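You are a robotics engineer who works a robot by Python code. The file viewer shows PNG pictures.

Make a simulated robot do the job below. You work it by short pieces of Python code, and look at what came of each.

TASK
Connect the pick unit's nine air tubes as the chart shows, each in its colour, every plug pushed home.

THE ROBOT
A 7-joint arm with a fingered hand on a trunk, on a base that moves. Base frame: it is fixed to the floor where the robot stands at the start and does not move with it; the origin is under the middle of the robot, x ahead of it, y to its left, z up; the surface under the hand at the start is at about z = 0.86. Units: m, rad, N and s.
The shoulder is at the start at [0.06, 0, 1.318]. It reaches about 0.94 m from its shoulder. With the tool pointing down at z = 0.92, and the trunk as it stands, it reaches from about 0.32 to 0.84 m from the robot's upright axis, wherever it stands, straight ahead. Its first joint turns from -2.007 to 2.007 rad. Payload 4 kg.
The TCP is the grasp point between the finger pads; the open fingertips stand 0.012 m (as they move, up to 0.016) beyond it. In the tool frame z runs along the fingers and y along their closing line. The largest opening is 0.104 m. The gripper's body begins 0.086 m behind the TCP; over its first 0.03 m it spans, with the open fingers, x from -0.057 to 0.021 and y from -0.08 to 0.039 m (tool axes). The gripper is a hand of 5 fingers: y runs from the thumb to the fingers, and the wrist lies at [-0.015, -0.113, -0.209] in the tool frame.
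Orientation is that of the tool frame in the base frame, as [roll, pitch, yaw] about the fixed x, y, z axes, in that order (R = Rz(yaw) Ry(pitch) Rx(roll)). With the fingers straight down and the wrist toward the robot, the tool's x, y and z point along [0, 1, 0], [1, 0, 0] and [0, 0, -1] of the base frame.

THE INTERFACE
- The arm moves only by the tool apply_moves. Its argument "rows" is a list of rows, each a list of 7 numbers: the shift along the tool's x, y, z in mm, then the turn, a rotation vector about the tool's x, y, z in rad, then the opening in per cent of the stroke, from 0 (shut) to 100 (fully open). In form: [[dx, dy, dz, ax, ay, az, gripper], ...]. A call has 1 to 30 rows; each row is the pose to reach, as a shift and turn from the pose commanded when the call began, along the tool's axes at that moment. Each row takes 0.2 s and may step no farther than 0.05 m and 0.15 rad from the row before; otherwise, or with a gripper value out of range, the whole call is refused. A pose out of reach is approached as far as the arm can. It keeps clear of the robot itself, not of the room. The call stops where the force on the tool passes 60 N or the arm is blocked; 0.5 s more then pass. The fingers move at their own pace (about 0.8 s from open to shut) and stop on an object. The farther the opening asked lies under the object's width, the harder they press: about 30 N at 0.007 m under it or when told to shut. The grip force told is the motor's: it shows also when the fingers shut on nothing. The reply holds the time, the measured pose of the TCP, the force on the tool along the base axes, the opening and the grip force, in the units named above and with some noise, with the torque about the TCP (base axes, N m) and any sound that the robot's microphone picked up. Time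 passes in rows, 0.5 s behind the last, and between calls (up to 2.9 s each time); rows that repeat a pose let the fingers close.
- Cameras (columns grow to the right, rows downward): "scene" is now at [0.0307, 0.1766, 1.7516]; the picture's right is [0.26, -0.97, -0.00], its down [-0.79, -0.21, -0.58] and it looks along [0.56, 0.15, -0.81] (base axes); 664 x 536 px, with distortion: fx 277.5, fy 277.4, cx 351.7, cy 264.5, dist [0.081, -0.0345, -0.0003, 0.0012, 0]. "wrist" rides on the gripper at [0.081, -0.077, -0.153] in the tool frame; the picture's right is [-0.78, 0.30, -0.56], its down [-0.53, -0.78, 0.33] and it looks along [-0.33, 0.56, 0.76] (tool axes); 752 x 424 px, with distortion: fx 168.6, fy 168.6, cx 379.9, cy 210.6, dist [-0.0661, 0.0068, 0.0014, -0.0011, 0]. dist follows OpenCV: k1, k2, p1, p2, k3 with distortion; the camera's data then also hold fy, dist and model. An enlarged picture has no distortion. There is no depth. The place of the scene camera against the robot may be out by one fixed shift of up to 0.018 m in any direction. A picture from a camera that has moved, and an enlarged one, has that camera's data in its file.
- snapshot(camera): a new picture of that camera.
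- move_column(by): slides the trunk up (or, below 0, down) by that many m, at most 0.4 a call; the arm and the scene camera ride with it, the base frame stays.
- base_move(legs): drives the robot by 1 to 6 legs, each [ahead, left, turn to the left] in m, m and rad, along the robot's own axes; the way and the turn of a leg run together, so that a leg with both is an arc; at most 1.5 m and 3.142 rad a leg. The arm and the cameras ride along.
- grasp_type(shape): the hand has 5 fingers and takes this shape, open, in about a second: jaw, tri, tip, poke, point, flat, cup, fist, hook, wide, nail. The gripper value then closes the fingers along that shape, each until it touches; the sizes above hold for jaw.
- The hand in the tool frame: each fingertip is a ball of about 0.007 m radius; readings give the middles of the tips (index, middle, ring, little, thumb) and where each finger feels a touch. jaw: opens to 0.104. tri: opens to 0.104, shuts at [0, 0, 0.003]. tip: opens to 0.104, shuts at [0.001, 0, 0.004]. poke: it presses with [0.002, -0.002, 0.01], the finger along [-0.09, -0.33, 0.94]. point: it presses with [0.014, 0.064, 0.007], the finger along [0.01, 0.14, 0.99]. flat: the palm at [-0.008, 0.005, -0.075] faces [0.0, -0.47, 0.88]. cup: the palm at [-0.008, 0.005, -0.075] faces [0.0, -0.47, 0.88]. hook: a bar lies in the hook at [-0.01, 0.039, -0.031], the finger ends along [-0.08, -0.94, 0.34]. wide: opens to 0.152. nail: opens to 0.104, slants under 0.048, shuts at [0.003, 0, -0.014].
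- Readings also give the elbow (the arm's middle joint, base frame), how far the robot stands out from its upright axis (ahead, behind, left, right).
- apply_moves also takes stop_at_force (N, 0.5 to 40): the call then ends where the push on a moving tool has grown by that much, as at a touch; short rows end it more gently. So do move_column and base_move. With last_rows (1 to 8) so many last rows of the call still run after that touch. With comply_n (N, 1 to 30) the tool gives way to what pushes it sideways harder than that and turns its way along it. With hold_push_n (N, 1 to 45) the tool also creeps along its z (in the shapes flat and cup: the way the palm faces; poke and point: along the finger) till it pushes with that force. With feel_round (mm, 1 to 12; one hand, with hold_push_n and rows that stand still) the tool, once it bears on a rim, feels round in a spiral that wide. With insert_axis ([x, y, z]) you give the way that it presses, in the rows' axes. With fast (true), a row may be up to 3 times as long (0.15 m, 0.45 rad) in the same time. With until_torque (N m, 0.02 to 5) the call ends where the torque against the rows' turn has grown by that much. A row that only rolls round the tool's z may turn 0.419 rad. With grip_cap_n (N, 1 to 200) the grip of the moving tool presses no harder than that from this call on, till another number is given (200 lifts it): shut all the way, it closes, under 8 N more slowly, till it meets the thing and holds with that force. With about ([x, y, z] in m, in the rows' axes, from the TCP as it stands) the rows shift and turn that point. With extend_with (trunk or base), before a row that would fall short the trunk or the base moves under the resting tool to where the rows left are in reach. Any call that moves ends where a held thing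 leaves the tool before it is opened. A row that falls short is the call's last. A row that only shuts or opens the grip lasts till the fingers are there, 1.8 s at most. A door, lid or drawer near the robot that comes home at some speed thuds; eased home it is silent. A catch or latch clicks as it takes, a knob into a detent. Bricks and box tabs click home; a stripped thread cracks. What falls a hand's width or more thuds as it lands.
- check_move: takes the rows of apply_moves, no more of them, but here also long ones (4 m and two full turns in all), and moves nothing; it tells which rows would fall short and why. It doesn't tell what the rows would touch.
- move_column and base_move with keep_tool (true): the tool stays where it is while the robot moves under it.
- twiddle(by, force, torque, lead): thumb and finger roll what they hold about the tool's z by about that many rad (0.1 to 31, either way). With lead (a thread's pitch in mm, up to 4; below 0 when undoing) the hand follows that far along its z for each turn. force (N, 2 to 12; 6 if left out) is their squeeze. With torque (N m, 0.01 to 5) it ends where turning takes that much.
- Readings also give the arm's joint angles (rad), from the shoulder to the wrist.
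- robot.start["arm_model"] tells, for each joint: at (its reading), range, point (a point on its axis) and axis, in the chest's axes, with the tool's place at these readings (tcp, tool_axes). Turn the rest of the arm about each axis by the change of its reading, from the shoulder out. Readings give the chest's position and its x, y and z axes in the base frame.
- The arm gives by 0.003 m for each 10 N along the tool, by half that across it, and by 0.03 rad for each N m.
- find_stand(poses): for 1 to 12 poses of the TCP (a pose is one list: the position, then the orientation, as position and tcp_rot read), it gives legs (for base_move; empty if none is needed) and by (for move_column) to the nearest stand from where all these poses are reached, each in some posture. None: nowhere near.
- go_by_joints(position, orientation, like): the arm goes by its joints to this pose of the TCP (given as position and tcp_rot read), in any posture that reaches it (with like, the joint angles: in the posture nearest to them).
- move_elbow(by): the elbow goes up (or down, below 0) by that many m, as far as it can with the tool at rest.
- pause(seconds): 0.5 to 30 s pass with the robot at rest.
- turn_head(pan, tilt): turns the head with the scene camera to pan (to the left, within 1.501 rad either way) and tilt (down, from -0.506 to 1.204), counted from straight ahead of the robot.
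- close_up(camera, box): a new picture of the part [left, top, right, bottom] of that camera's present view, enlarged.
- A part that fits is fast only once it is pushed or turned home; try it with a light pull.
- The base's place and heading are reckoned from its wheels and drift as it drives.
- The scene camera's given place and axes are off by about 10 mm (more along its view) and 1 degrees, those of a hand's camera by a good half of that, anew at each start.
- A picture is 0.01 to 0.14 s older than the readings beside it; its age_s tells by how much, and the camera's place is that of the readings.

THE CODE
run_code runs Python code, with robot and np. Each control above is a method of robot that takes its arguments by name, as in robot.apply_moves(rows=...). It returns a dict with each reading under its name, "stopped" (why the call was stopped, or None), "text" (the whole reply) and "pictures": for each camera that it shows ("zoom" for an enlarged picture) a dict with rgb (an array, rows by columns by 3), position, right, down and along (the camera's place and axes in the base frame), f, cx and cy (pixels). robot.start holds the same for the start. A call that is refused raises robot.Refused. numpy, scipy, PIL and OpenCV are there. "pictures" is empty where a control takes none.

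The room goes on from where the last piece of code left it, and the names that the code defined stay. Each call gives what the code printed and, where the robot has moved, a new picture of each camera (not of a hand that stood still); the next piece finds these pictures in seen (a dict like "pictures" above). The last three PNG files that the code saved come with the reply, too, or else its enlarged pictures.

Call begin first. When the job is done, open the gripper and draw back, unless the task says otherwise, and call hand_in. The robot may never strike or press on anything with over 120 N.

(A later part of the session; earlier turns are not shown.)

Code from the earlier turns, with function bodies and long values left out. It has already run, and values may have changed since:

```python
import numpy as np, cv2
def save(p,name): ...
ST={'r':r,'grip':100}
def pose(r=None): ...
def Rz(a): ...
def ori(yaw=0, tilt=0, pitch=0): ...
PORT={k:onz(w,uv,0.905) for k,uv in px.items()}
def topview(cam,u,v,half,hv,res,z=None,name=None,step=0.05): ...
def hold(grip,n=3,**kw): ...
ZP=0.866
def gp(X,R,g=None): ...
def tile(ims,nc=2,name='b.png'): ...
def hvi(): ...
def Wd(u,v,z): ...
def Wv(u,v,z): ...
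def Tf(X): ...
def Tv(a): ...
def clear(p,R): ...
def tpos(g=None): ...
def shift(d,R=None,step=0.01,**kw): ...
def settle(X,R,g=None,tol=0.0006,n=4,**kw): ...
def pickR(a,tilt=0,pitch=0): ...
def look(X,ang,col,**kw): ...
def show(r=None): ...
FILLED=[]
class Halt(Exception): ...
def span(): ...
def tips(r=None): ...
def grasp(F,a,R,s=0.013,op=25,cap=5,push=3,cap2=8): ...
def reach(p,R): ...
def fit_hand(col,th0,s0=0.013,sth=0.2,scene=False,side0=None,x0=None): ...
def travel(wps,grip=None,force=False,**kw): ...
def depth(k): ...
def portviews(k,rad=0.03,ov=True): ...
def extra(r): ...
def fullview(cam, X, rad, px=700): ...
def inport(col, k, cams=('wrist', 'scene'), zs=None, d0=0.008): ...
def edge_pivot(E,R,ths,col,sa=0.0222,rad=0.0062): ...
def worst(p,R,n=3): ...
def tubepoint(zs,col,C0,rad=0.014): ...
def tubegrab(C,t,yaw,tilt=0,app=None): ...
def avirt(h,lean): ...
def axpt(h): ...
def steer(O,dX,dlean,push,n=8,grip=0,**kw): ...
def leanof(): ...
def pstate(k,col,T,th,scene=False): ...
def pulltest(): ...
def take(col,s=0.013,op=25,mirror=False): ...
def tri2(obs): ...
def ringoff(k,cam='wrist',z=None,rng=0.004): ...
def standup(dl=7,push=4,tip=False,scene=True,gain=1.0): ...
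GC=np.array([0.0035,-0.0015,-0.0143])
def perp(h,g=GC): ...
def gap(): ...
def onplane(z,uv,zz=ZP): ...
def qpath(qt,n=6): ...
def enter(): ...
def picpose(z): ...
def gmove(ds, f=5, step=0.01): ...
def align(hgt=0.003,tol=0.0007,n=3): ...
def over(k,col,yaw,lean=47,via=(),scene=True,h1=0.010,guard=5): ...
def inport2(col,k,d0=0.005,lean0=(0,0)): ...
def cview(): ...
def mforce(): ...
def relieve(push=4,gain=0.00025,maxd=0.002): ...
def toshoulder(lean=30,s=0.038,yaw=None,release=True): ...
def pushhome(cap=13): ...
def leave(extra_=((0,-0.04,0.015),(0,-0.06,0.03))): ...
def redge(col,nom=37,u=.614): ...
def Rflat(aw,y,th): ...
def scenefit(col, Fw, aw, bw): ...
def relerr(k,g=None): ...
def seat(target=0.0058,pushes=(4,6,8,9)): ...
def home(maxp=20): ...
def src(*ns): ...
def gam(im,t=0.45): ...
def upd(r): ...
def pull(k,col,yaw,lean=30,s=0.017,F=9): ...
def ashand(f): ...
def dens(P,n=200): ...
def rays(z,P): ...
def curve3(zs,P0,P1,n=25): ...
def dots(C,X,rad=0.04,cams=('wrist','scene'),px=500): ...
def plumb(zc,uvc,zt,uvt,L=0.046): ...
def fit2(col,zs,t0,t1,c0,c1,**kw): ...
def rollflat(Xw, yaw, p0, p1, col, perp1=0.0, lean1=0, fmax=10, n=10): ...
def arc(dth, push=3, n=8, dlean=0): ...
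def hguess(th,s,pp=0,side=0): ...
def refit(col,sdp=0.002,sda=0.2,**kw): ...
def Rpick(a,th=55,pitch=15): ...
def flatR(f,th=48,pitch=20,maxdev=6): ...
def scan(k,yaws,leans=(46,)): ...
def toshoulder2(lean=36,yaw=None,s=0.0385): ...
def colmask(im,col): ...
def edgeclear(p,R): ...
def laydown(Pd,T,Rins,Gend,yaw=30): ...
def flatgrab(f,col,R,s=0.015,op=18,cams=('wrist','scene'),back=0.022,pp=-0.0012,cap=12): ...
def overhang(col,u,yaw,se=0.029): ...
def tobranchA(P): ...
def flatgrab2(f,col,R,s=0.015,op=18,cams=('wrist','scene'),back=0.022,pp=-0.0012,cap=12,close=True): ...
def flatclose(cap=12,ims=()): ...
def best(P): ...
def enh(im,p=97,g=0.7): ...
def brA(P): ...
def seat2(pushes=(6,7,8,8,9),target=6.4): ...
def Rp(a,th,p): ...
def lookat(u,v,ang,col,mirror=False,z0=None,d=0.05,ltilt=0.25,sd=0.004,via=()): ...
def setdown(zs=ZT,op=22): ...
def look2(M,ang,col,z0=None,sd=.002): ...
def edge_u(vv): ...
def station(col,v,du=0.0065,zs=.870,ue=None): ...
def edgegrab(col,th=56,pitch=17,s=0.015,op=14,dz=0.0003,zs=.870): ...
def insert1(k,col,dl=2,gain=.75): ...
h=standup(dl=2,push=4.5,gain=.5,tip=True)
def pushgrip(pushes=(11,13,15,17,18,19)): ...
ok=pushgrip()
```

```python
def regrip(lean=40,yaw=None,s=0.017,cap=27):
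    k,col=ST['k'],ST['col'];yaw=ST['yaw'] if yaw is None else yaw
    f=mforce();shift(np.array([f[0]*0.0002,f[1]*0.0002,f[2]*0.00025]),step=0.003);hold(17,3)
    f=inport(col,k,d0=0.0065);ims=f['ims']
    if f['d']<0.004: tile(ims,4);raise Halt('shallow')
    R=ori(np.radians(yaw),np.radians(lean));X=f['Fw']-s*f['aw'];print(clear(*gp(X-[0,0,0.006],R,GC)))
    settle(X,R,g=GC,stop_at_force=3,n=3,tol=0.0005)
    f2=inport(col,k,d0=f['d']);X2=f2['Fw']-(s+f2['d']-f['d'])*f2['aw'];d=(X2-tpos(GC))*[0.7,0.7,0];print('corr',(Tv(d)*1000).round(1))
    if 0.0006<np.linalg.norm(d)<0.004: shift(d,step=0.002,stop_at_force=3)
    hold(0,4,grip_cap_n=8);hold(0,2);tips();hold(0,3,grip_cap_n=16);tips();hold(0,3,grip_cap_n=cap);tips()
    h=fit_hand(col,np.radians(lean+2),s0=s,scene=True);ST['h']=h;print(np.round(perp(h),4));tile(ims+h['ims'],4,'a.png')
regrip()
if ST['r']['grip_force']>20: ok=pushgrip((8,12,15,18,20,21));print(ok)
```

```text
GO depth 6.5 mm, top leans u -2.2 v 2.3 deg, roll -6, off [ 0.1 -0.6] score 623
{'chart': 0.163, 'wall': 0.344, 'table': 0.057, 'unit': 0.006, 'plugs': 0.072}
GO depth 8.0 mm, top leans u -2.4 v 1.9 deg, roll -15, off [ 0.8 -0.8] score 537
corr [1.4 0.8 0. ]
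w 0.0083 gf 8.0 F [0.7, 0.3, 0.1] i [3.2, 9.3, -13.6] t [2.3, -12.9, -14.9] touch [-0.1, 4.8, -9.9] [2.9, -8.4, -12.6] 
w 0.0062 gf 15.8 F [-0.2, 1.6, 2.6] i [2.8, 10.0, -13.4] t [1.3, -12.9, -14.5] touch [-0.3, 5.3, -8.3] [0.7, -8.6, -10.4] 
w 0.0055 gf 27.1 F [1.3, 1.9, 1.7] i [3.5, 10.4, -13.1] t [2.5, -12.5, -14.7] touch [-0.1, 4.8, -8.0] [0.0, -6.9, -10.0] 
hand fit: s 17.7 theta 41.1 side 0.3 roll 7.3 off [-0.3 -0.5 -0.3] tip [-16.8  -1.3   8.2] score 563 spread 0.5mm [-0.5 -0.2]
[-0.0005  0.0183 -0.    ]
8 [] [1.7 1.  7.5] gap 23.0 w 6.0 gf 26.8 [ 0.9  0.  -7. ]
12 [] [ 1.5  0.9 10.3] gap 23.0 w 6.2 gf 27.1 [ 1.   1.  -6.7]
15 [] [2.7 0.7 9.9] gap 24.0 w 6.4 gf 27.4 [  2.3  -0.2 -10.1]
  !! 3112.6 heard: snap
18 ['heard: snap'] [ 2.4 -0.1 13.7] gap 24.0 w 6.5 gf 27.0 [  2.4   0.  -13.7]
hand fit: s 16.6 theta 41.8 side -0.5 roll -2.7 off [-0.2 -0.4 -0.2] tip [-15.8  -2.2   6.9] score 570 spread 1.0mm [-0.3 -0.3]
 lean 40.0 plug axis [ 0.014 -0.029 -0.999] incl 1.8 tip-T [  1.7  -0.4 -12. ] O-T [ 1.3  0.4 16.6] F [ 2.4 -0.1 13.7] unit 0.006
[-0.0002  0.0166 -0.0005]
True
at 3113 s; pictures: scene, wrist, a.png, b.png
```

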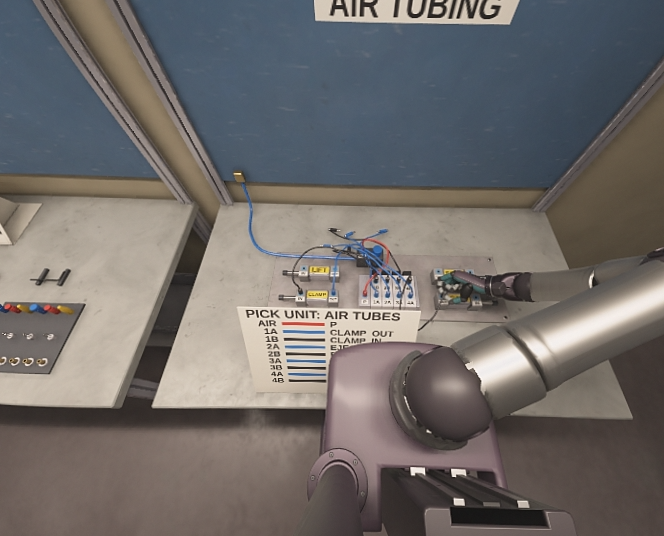

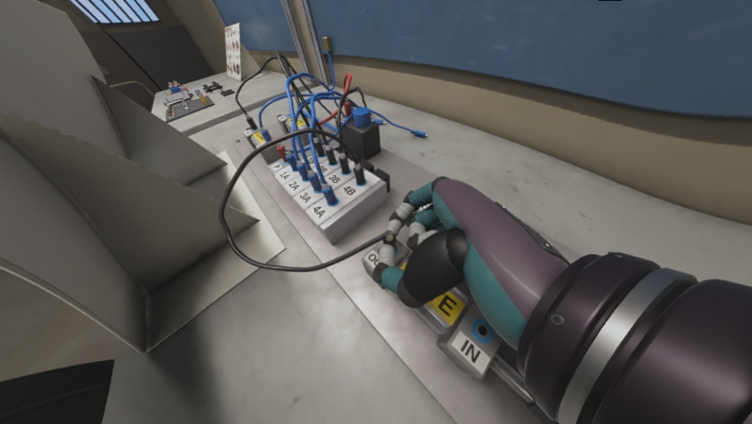

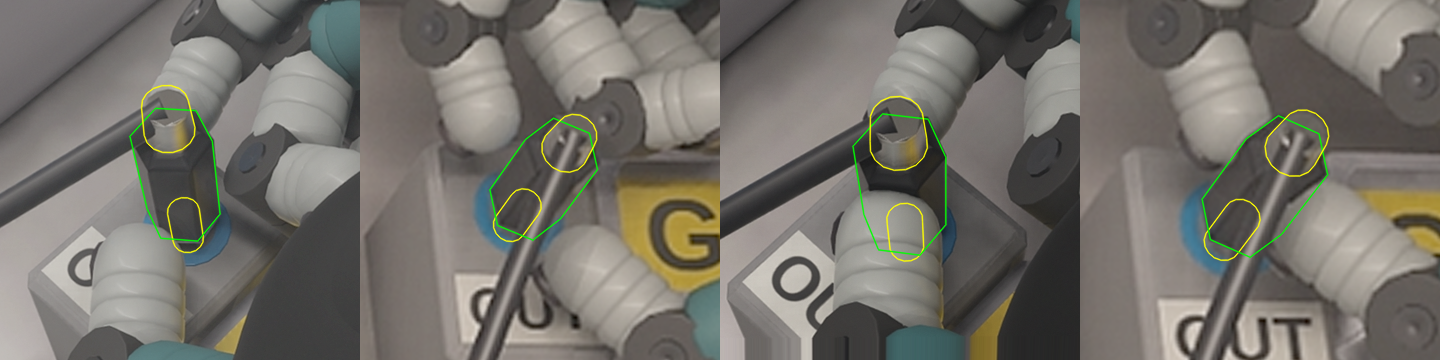

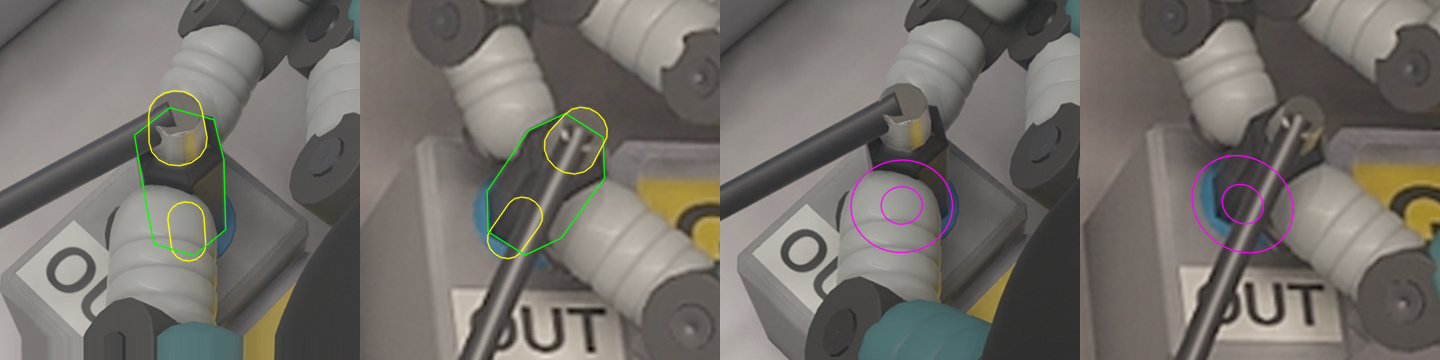

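```python
leave(extra_=((.02,-.04,.01),(.01,-.05,.04),(0.03,-.03,.08)));print(FILLED)
im,back=topview('scene',.76,.17,.17,.26,.0004,name='a.png')
z=fullview('wrist',Wd(.70,.17,.95),0.17);save(z['rgb'],'b.png')
```

```text
G [ 0.6265 -0.1884  1.0637] F [0.2, 0.2, -0.1] elbow [ 0.386 -0.19   1.426] arm-chart 0.206 q [1.112, 1.199, 0.34, 1.129, 0.454, 1.379, -1.361] 
['AIR', 'P', 'CO', 'A1', 'CI', 'B1', 'A2', 'B2', 'A3', 'B3', 'A4', 'B4', 'GO']
at 3126 s; pictures: scene, wrist, a.png, b.png
```

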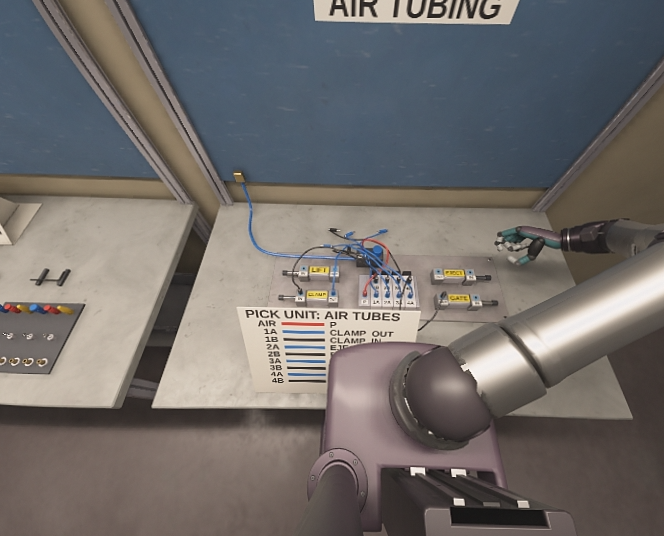

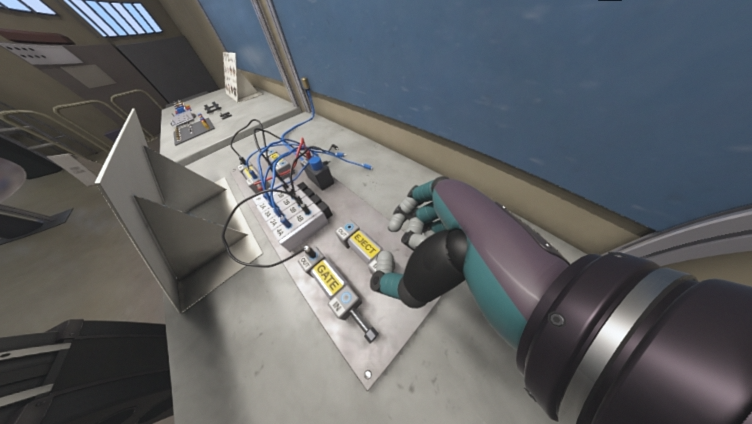

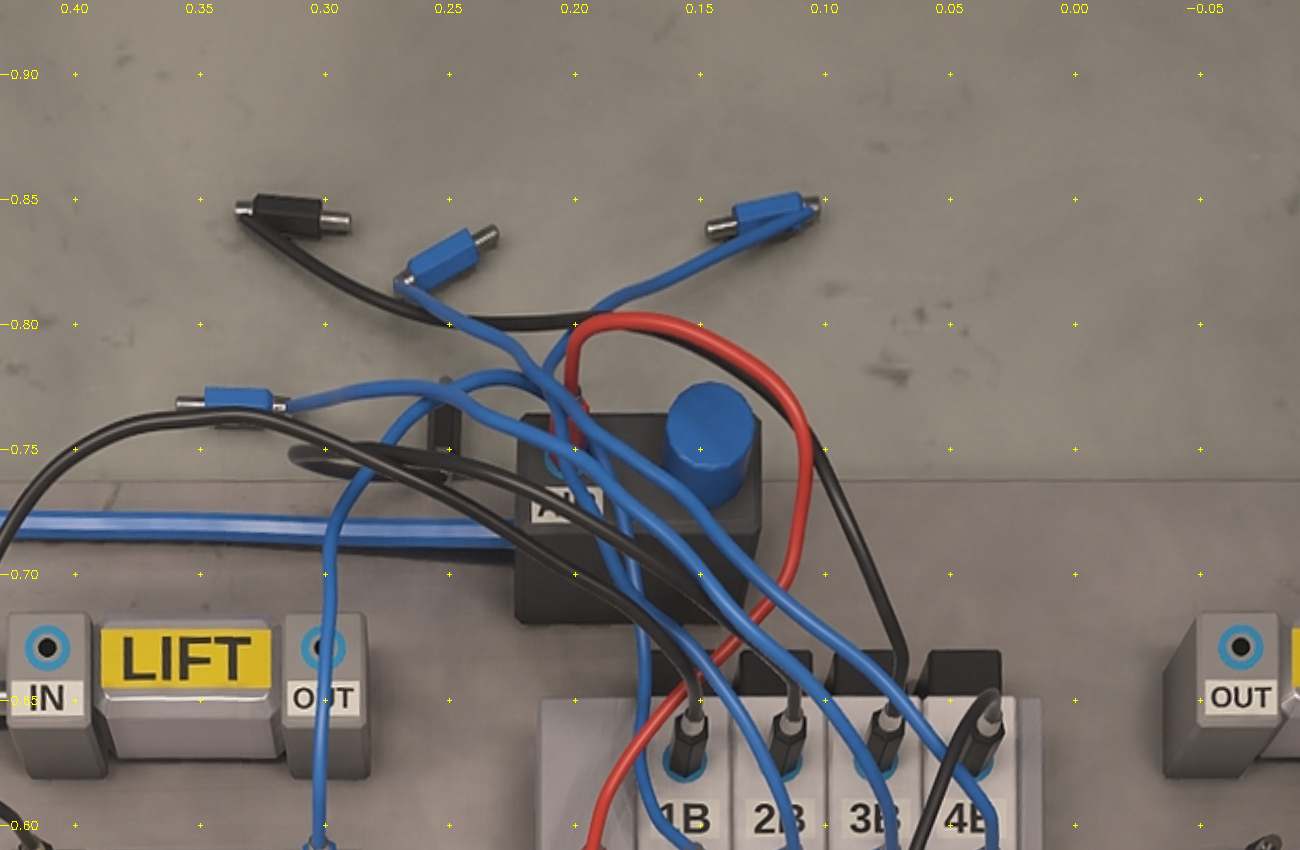

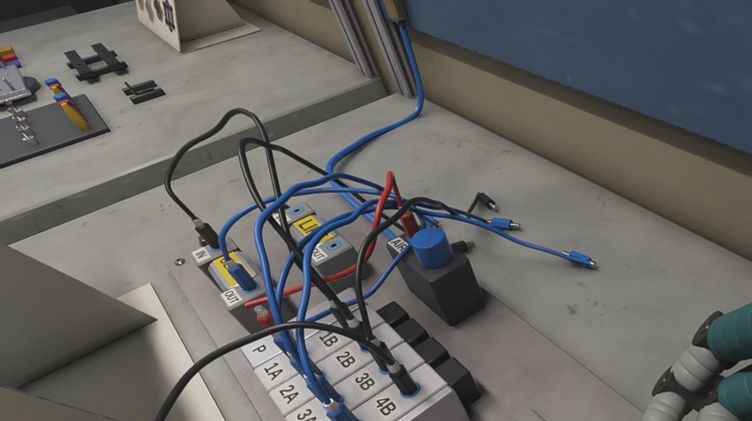

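```python
travel([gp(Wd(.62,-.18,1.2),ori(np.radians(15),np.radians(20)))],step=0.03)
tobranchA(gp(Wd(.62,-.18,1.22),ori(np.radians(15),np.radians(20))))
R=ori(np.radians(38));P=gp(Wd(.828,.252,.866),R);print(reach(*P),clear(*P),brA(P))
travel([gp(Wd(.82,.05,1.10),ori(np.radians(35),np.radians(10),np.radians(-8))),gp(Wd(.84,.23,1.0),ori(np.radians(38),np.radians(10),np.radians(-8)))],grip=45,step=0.03,stop_at_force=4);upd(robot.pause(seconds=0.5));show()
ZA=fullview('wrist',Wd(.76,.22,.92),0.1);save(ZA['rgb'],'a.png')
```

```text
[ 0.85  0.6  -0.12  1.56 -2.28 -1.21  1.64]
G [ 0.6207 -0.1804  1.219 ] F [0.0, 0.1, -0.1] elbow [ 0.377 -0.041  1.588] arm-chart 0.207 q [0.815, 0.599, -0.169, 1.557, -2.26, -1.232, 1.623] 
0.5651162161430465 {'chart': 0.261, 'wall': 0.082, 'table': 0.0, 'unit': 0.039, 'plugs': 0.036} [[-0.12, 1.37, 0.01, 1.26, -1.36, -0.31, 0.89], [0.19, 1.45, 0.49, 1.26, -2.66, -0.0, 1.77]]
G [0.841  0.2287 0.9985] F [-0.3, -0.2, -0.4] elbow [0.555 0.043 1.446] arm-chart 0.189 q [0.197, 1.134, 0.297, 1.41, -1.85, -0.387, 1.246]
at 3156 s; pictures: scene, wrist, a.png
```

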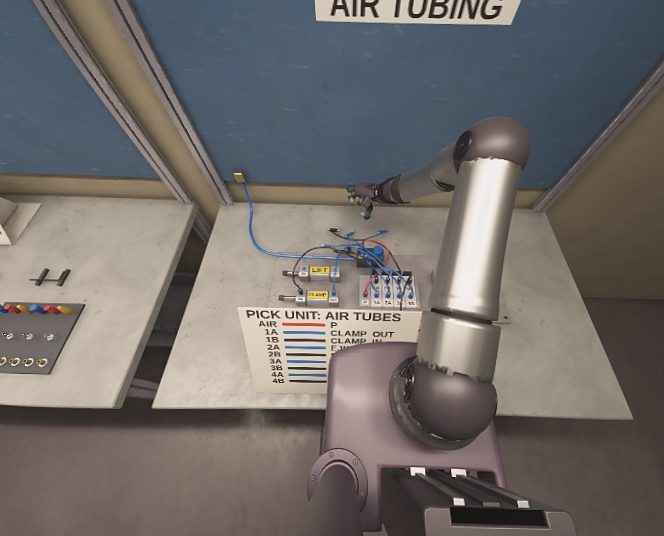

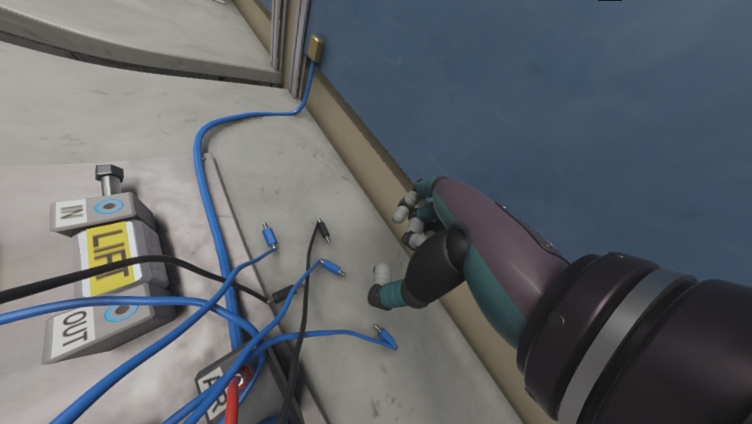

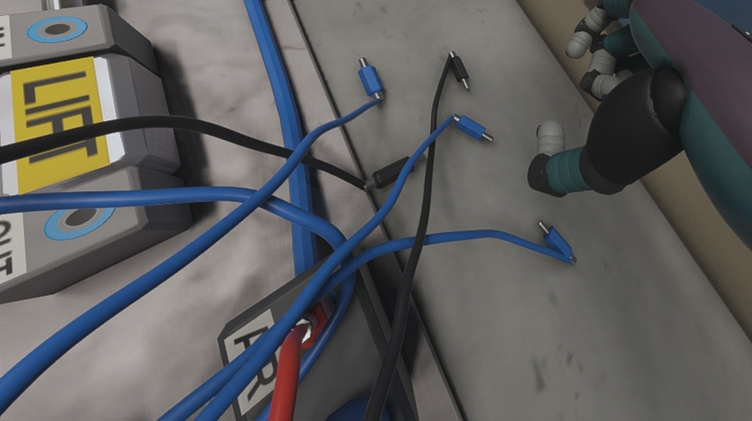

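```python
A=onplane(ZA,(491,140));B=onplane(ZA,(455,117));ang=np.degrees(np.arctan2(*(A-B)[[1,0]]));M=B+(A-B)*0.42;print(M,ang)
X=Wd(M[0],M[1],ZP);R=ori(np.radians(38),np.radians(8),np.radians(-4))
travel([gp(X+[0,0,0.045]+Wv(0.004,-0.004,0),R)],grip=40,step=0.012,stop_at_force=3);upd(robot.pause(seconds=0.7))
F,a,b,im=look(X,ang,'blue',sd=0.003);ST['lk']=(F,a,b);z=fullview('wrist',X,0.05);tile([im,z['rgb']],2)
```

```text
[0.8241 0.2533 0.866 ] -62.0888073621621
fit mid [0.824  0.2519 0.866 ] ang -60.0 el 0.0 score 0.69 415
at 3162 s; pictures: scene, wrist, b.png
```

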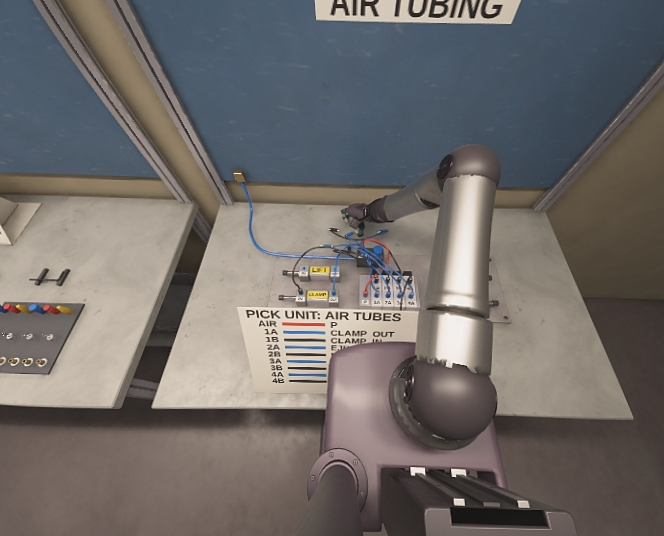

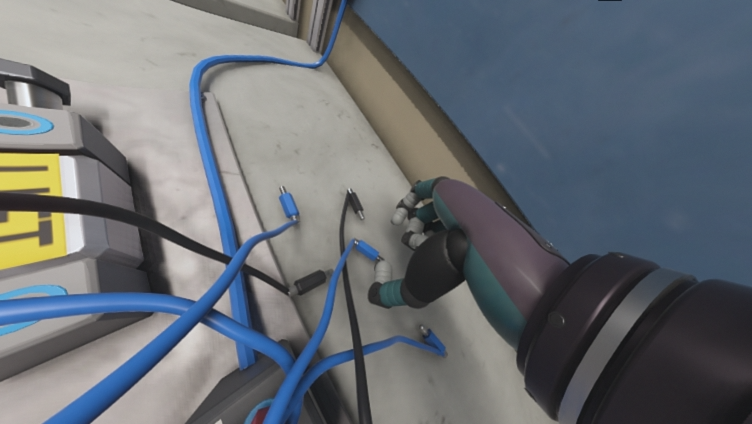

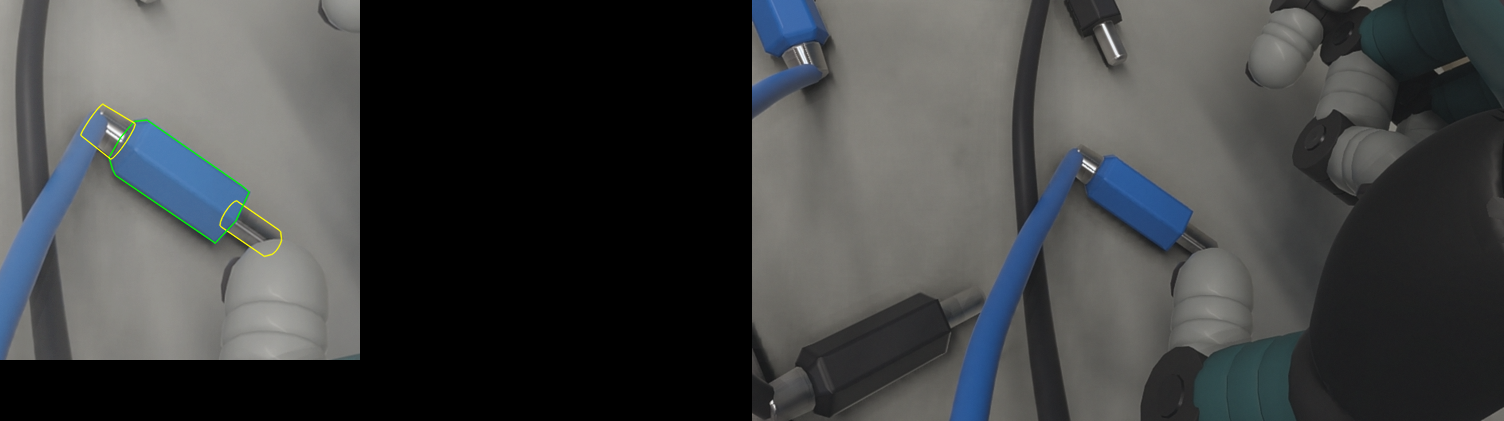

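```python
def take2(col,dyaw=0,s=0.0125,op=24,z0=None,mirror=False):
    F,a,b=ST['lk'];R=Rz(np.radians(dyaw))@pickR(-a if mirror else a);ims=[]
    travel([gp(F-s*a+[0,0,0.02],R)],grip=op,step=0.008,stop_at_force=3);upd(robot.pause(seconds=0.5))
    M=Tf(F-0.013*a);ims.append(look2(M,np.degrees(np.arctan2(*Tv(a)[[1,0]])),col,z0=z0,sd=0.0015));F2,a2,b2=ST['lk'];d=(F2-s*a2)-(F-s*a);print('moved',(Tv(d)*1000).round(1))
    if np.linalg.norm(d)>0.005: tile(ims+[hvi()],4);raise Halt('moved')
    d-=a*(d@a)*0.6
    try: grasp(F+d,a,R,s=s,op=op)
    finally: ims.append(hvi());tile(ims,4)
    if not mirror:
        h=fit_hand(col,1.65,s0=s);ims[-1]=h['im'];ST['h']=h;print(np.round(perp(h),4))
    tile(ims,4)
take2('blue',dyaw=5)
```

```text
fit mid [0.8249 0.2519 0.866 ] ang -60.3 el 0.0 score 0.52 302
moved [0.9 0.1 0. ]
w 0.0099 gf 5.0 F [1.0, -0.5, 3.4] i [3.9, 11.4, -14.1] t [2.9, -14.3, -14.3] touch [5.8, 7.9, -12.6] [2.3, -8.9, -12.6] 
G-C [-0.9 -0.4  0.5]
w 0.0087 gf 5.3 F [0.4, 0.6, 0.3] i [3.0, 10.4, -14.6] t [2.9, -13.0, -14.9] touch [4.0, 7.1, -12.4] [1.9, -8.6, -13.4] 
w 0.0069 gf 8.0 F [0.1, -0.5, 0.3] i [3.1, 8.9, -14.0] t [1.3, -12.8, -14.0] touch [4.0, 4.9, -12.0] [2.8, -7.7, -12.8] 
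hand fit: s 10.4 theta 94.4 side -3.1 roll 25.6 off [-0.2 -0.   3. ] tip [-20.3  -3.2 -12.7] score 537 spread 0.1mm 
[ 0.0034  0.0117 -0.0004]
at 3174 s; pictures: scene, wrist, b.png
```

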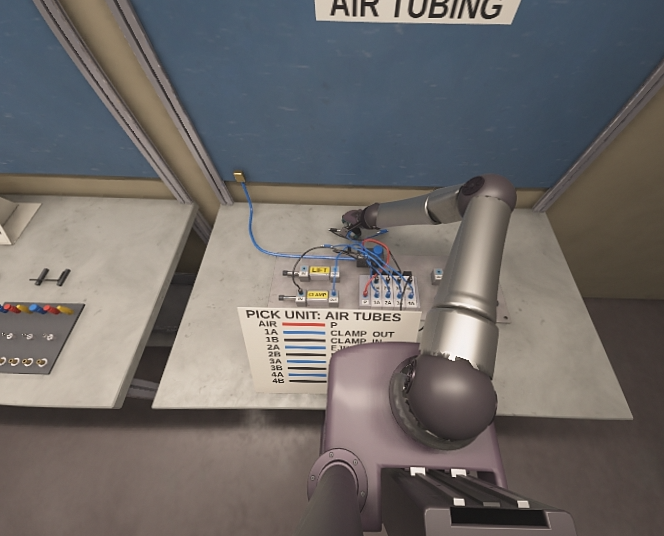

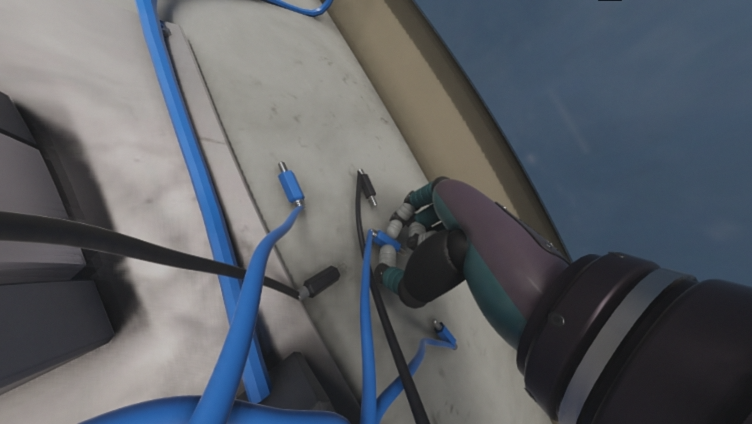

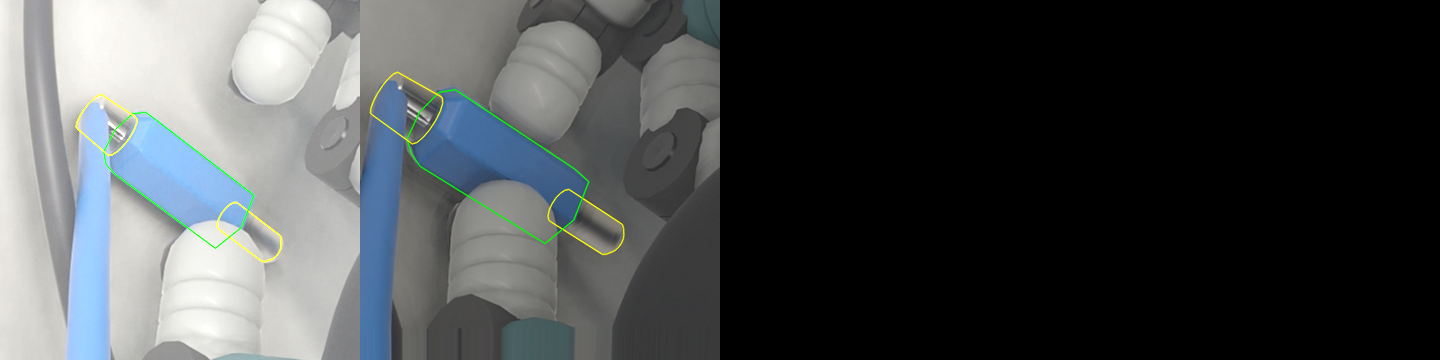

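```python
O=axpt(ST['h']);R0=pose()[1]
def spanto(k,p): return round(float(np.linalg.norm(p[0]+p[1]@O-PORT[k]-[0,0,.035])),3)
wp=[gp(Wd(.822,.25,.95),R0,O),gp(Wd(.80,.22,1.05),R0,O),gp(Wd(.76,.17,1.17),ori(np.radians(30)),O)]
print([spanto('A4',p) for p in wp],[brA(p)[:1] for p in wp])
travel(wp,step=0.015,stop_at_force=2);tips();show()
z=fullview('scene',Wd(.68,.13,1.0),0.2);save(z['rgb'],'a.png');save(hvi(),'b.png')
```

```text
[0.335, 0.316, 0.325] [[[-0.13, 1.14, 0.01, 1.45, -1.44, -0.28, 1.05]], [[-0.08, 0.86, -0.01, 1.63, -1.78, -0.33, 1.36]], [[-0.02, 0.51, -0.03, 1.8, -2.21, -0.41, 1.81]]]
w 0.0056 gf 8.7 F [0.9, 0.7, -1.2] i [4.5, 9.3, -12.9] t [2.4, -13.2, -15.2] touch [2.1, 3.4, -9.1] [1.8, -7.7, -9.4] 
G [0.7615 0.1712 1.1732] F [0.9, 0.7, -1.2] elbow [ 0.423 -0.093  1.525] arm-chart 0.206 q [0.827, 0.867, 1.157, 1.803, -1.068, 0.464, 0.258]
at 3190 s; pictures: scene, wrist, a.png, b.png
```

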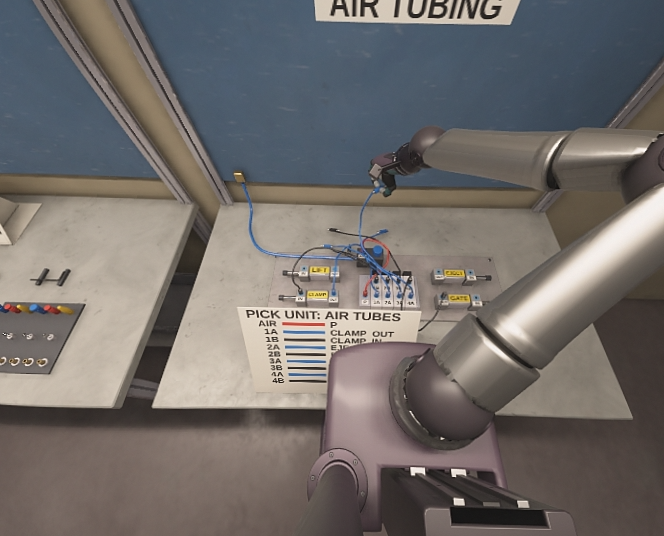

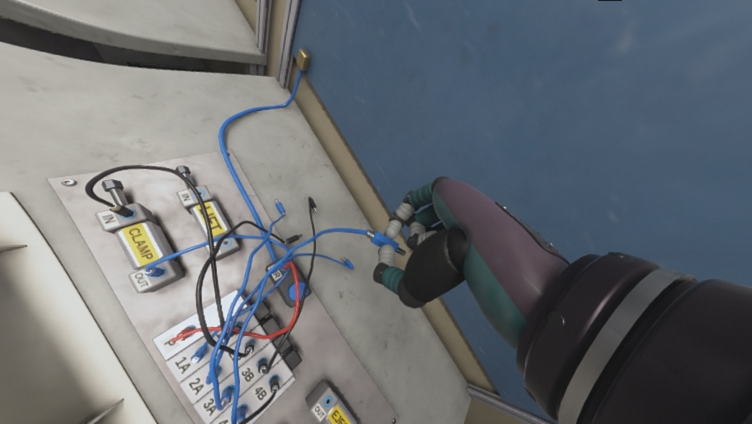

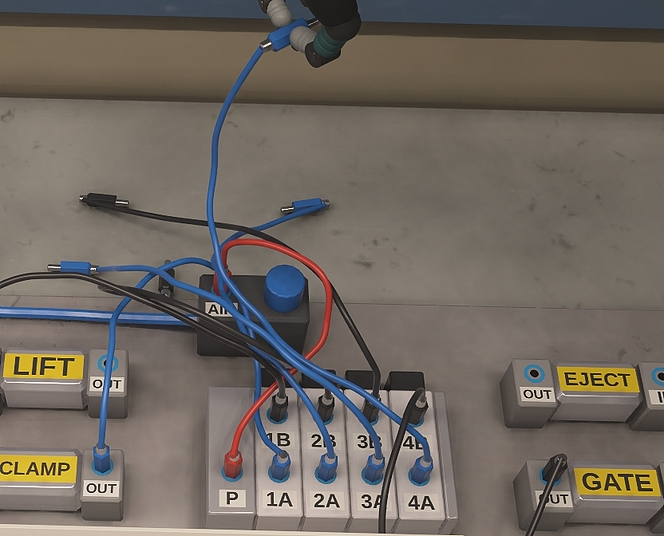

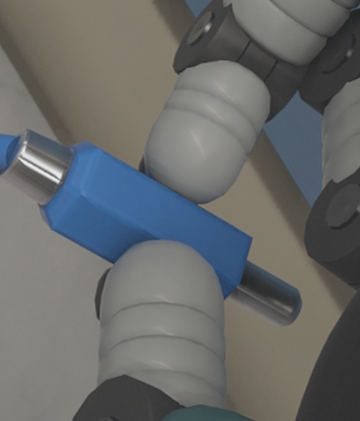

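```python
wp=[gp(Wd(.68,.12,1.28),ori(np.radians(20),np.radians(-10)),O),gp(Wd(.66,.0,1.29),ori(np.radians(10),np.radians(-10)),O),gp(Wd(.68,-.12,1.23),ori(np.radians(0),np.radians(-5)),O)]
print([spanto('A4',p) for p in wp],[round(reach(*p),3) for p in wp])
travel(wp,step=0.015,stop_at_force=2);tips();show()
z=fullview('scene',Wd(.62,.02,1.03),0.22);save(z['rgb'],'a.png');save(hvi(),'b.png')
```

```text
[0.36, 0.361, 0.353] [np.float64(0.374), np.float64(0.375), np.float64(0.417)]
w 0.0056 gf 8.1 F [0.6, 0.1, 0.3] i [4.5, 9.3, -12.9] t [2.4, -13.2, -15.2] touch [1.8, 3.9, -9.1] [1.4, -7.8, -8.9] 
G [ 0.6825 -0.1182  1.2346] F [0.6, 0.1, 0.3] elbow [ 0.239 -0.134  1.557] arm-chart 0.208 q [1.578, 0.745, 1.351, 1.874, -0.97, 0.559, 0.136]
at 3209 s; pictures: scene, wrist, a.png, b.png
```

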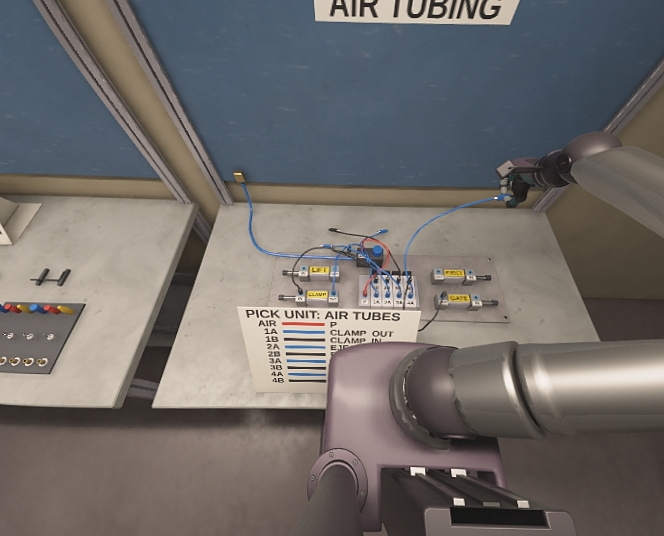

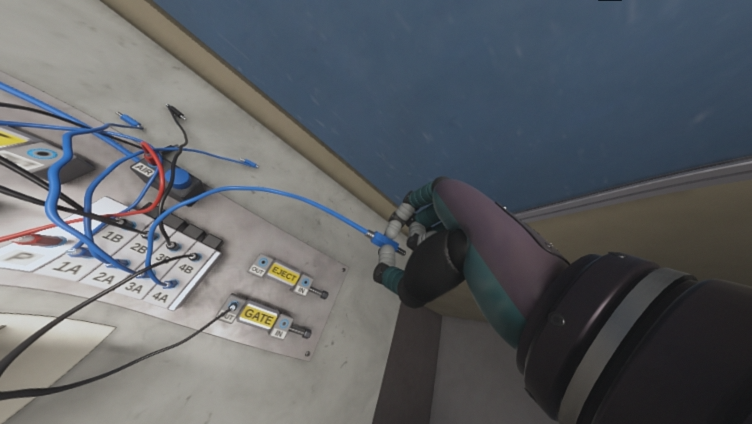

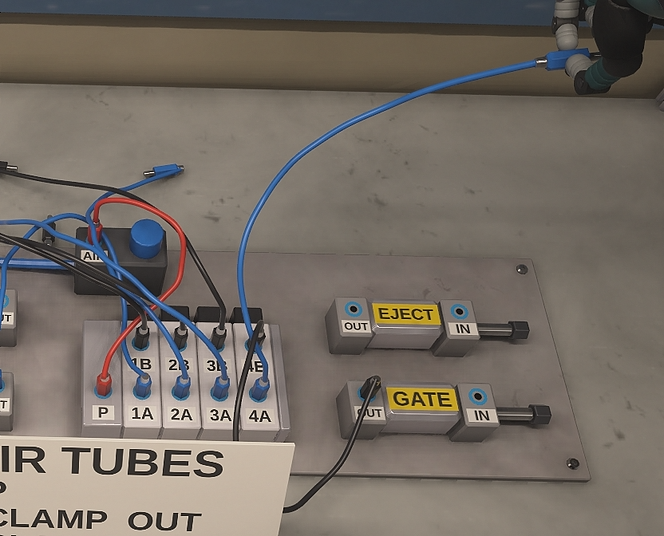

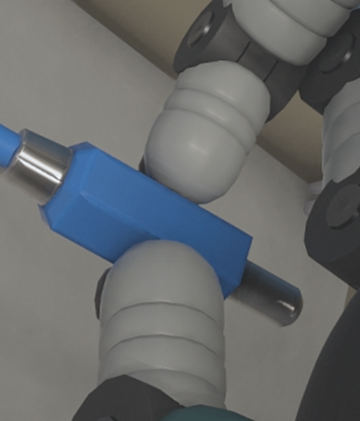

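```python
upd(robot.move_elbow(by=.1))
wp=[gp(Wd(.70,-.20,1.10),ori(0),O),gp(Wd(.715,-.225,.97),ori(0),O),gp(Wd(.728,-.215,.895),ori(0),O)]
print([spanto('A4',p) for p in wp])
travel(wp,step=0.02,stop_at_force=2);tips();show()
h=fit_hand('blue',ST['h']['th'],s0=ST['h']['s']);ST['h']=h
z=fullview('scene',Wd(.68,-.06,.93),0.18);save(z['rgb'],'a.png')
```

```text
[0.33, 0.324, 0.326]
w 0.0055 gf 8.1 F [0.6, 0.9, -1.1] i [4.5, 9.3, -12.9] t [2.4, -13.2, -15.2] touch [1.1, 3.6, -8.5] [1.9, -7.5, -8.5] 
G [ 0.7342 -0.2145  0.8979] F [0.6, 0.9, -1.1] elbow [ 0.406 -0.198  1.37 ] arm-chart 0.197 q [1.072, 1.37, 0.525, 1.36, 0.394, 0.094, -1.442] 
hand fit: s 9.6 theta 100.3 side -2.0 roll 29.3 off [-0.7 -1.   4. ] tip [-18.4  -3.7 -13.9] score 550 spread 0.2mm
at 3227 s; pictures: scene, wrist, a.png
```

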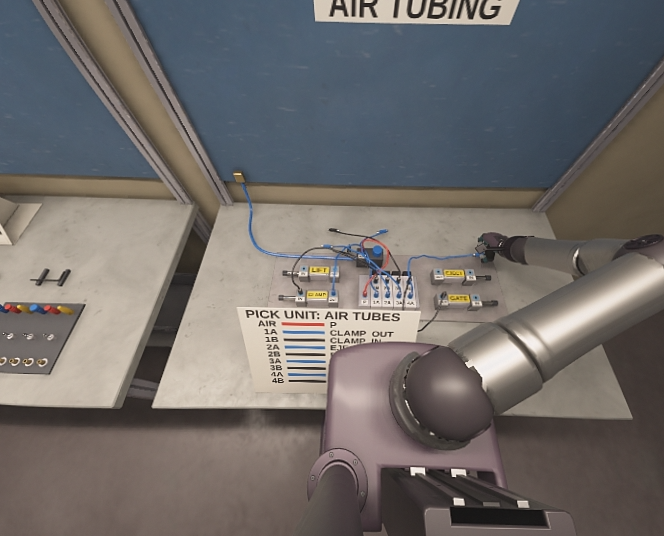

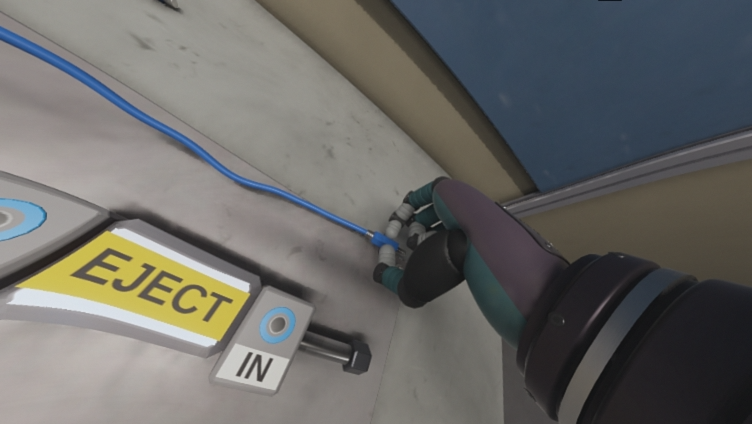

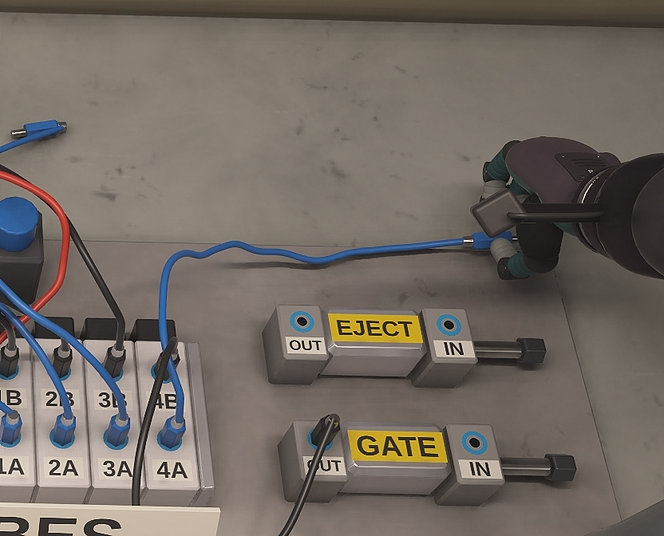

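```python
show();print(span())
station('blue',-.215)
```

```text
G [ 0.7342 -0.2145  0.8979] F [0.6, 0.9, -1.1] elbow [ 0.406 -0.198  1.37 ] arm-chart 0.197 q [1.072, 1.37, 0.525, 1.36, 0.394, 0.094, -1.442] 
0.011099999999999999
edge u 0.7327
stopped in row 4: th [ 0.2 -0.1  2.1]
fit mid [ 0.7272 -0.2115  0.876 ] ang -94.4 el 0.0 score 0.91 442
edge u 0.7274
at 3236 s; pictures: scene, wrist, b.png
```

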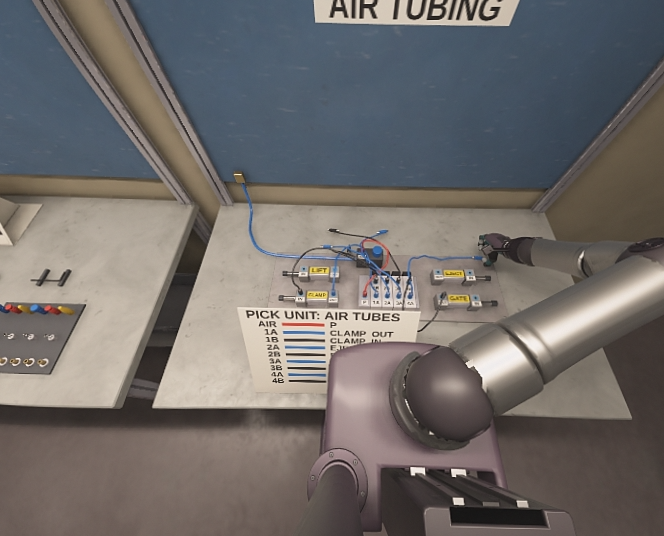

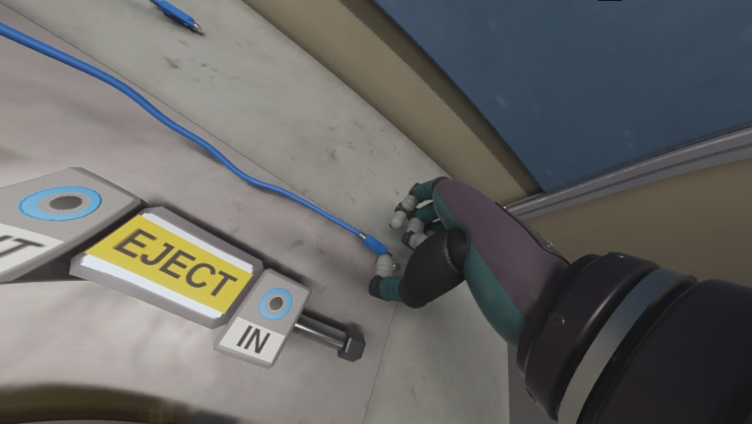

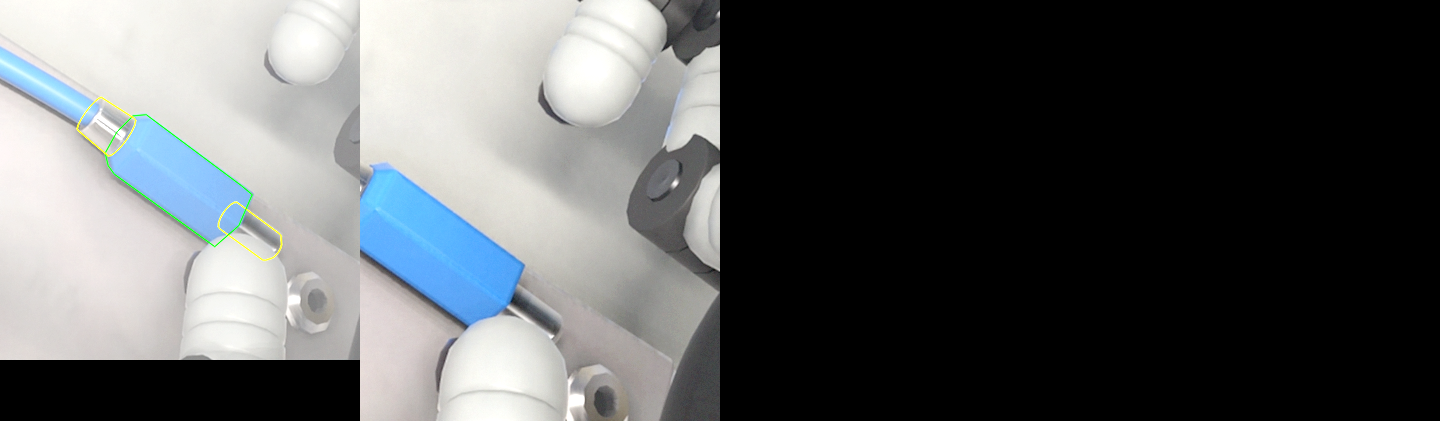

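```python
edgegrab('blue')
```

```text
{'chart': 0.252, 'wall': 0.179, 'table': -0.001, 'unit': 0.003, 'plugs': 0.092} reach 0.537 cam [ 0.687 -0.064  0.967]
fit mid [ 0.7274 -0.2105  0.876 ] ang -94.0 el 0.0 score 0.80 372
moved [0.2 0.9 0. ]
G-X [-0.8  0.  -0.1] F [2.7 0.1 0.7]
G [ 0.7287 -0.2106  0.8779] F [2.3, 1.5, 0.7] elbow [0.573 0.019 1.383] arm-chart 0.167 q [0.251, 1.335, -0.302, 1.405, 0.73, -0.131, -1.199]
at 3244 s; pictures: scene, wrist, b.png
```

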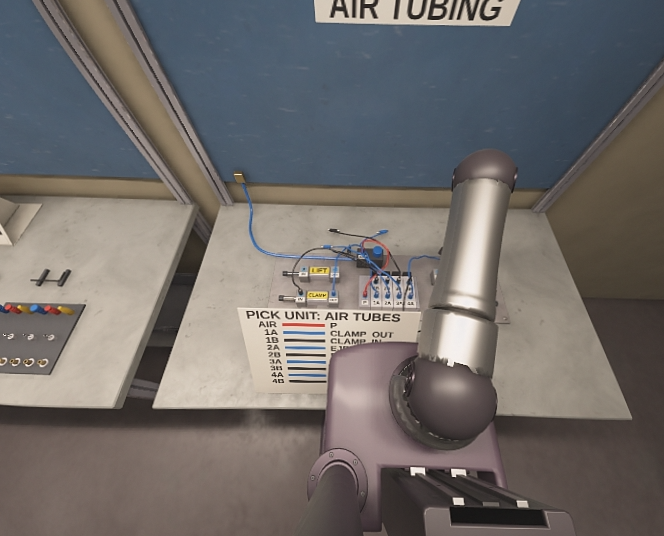

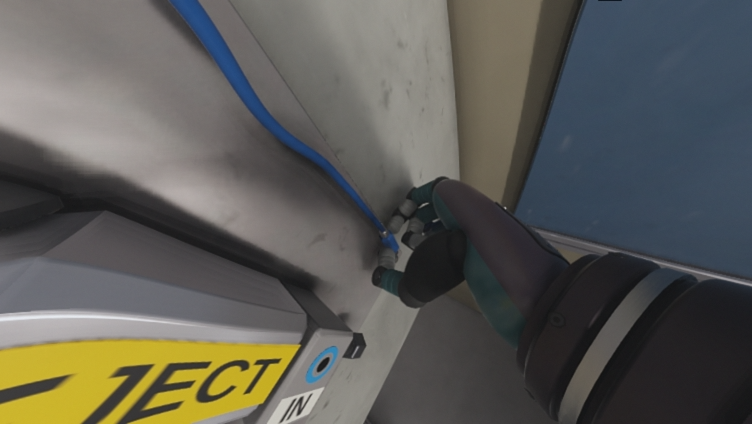

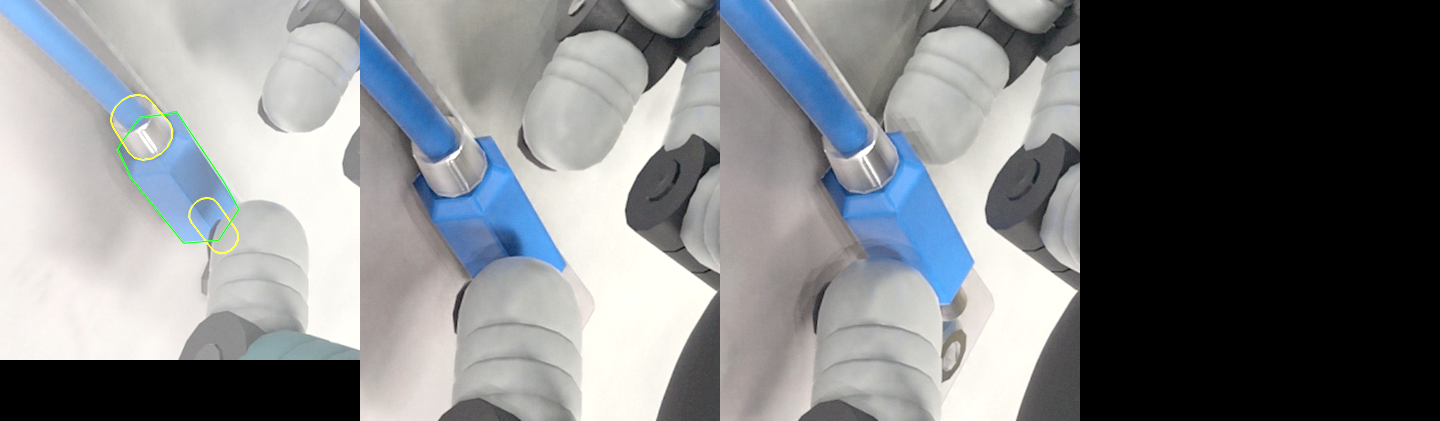

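```python
h=flatclose(12);print(ST['r']['grip_force'],gap())
```

```text
w 0.0125 gf 8.5 F [3.1, 1.8, 1.0] i [2.8, 13.6, -13.7] t [3.5, -10.4, -17.0] touch [4.1, 10.4, -9.9] [2.2, -2.9, -12.9] 
w 0.0116 gf 11.5 F [4.2, 1.6, -0.5] i [2.8, 13.6, -13.7] t [2.9, -7.9, -17.2] touch [3.5, 10.1, -10.1] [1.5, -2.9, -11.2] 
hand fit: s 13.2 theta 56.7 side 0.9 roll 9.9 off [0.6 0.1 0.9] tip [-17.6   3.4  -0.8] score 395 spread 0.2mm 
[-0.0003  0.0131  0.0045]
11.5 21.78325044615702
at 3247 s; pictures: scene, wrist, b.png
```

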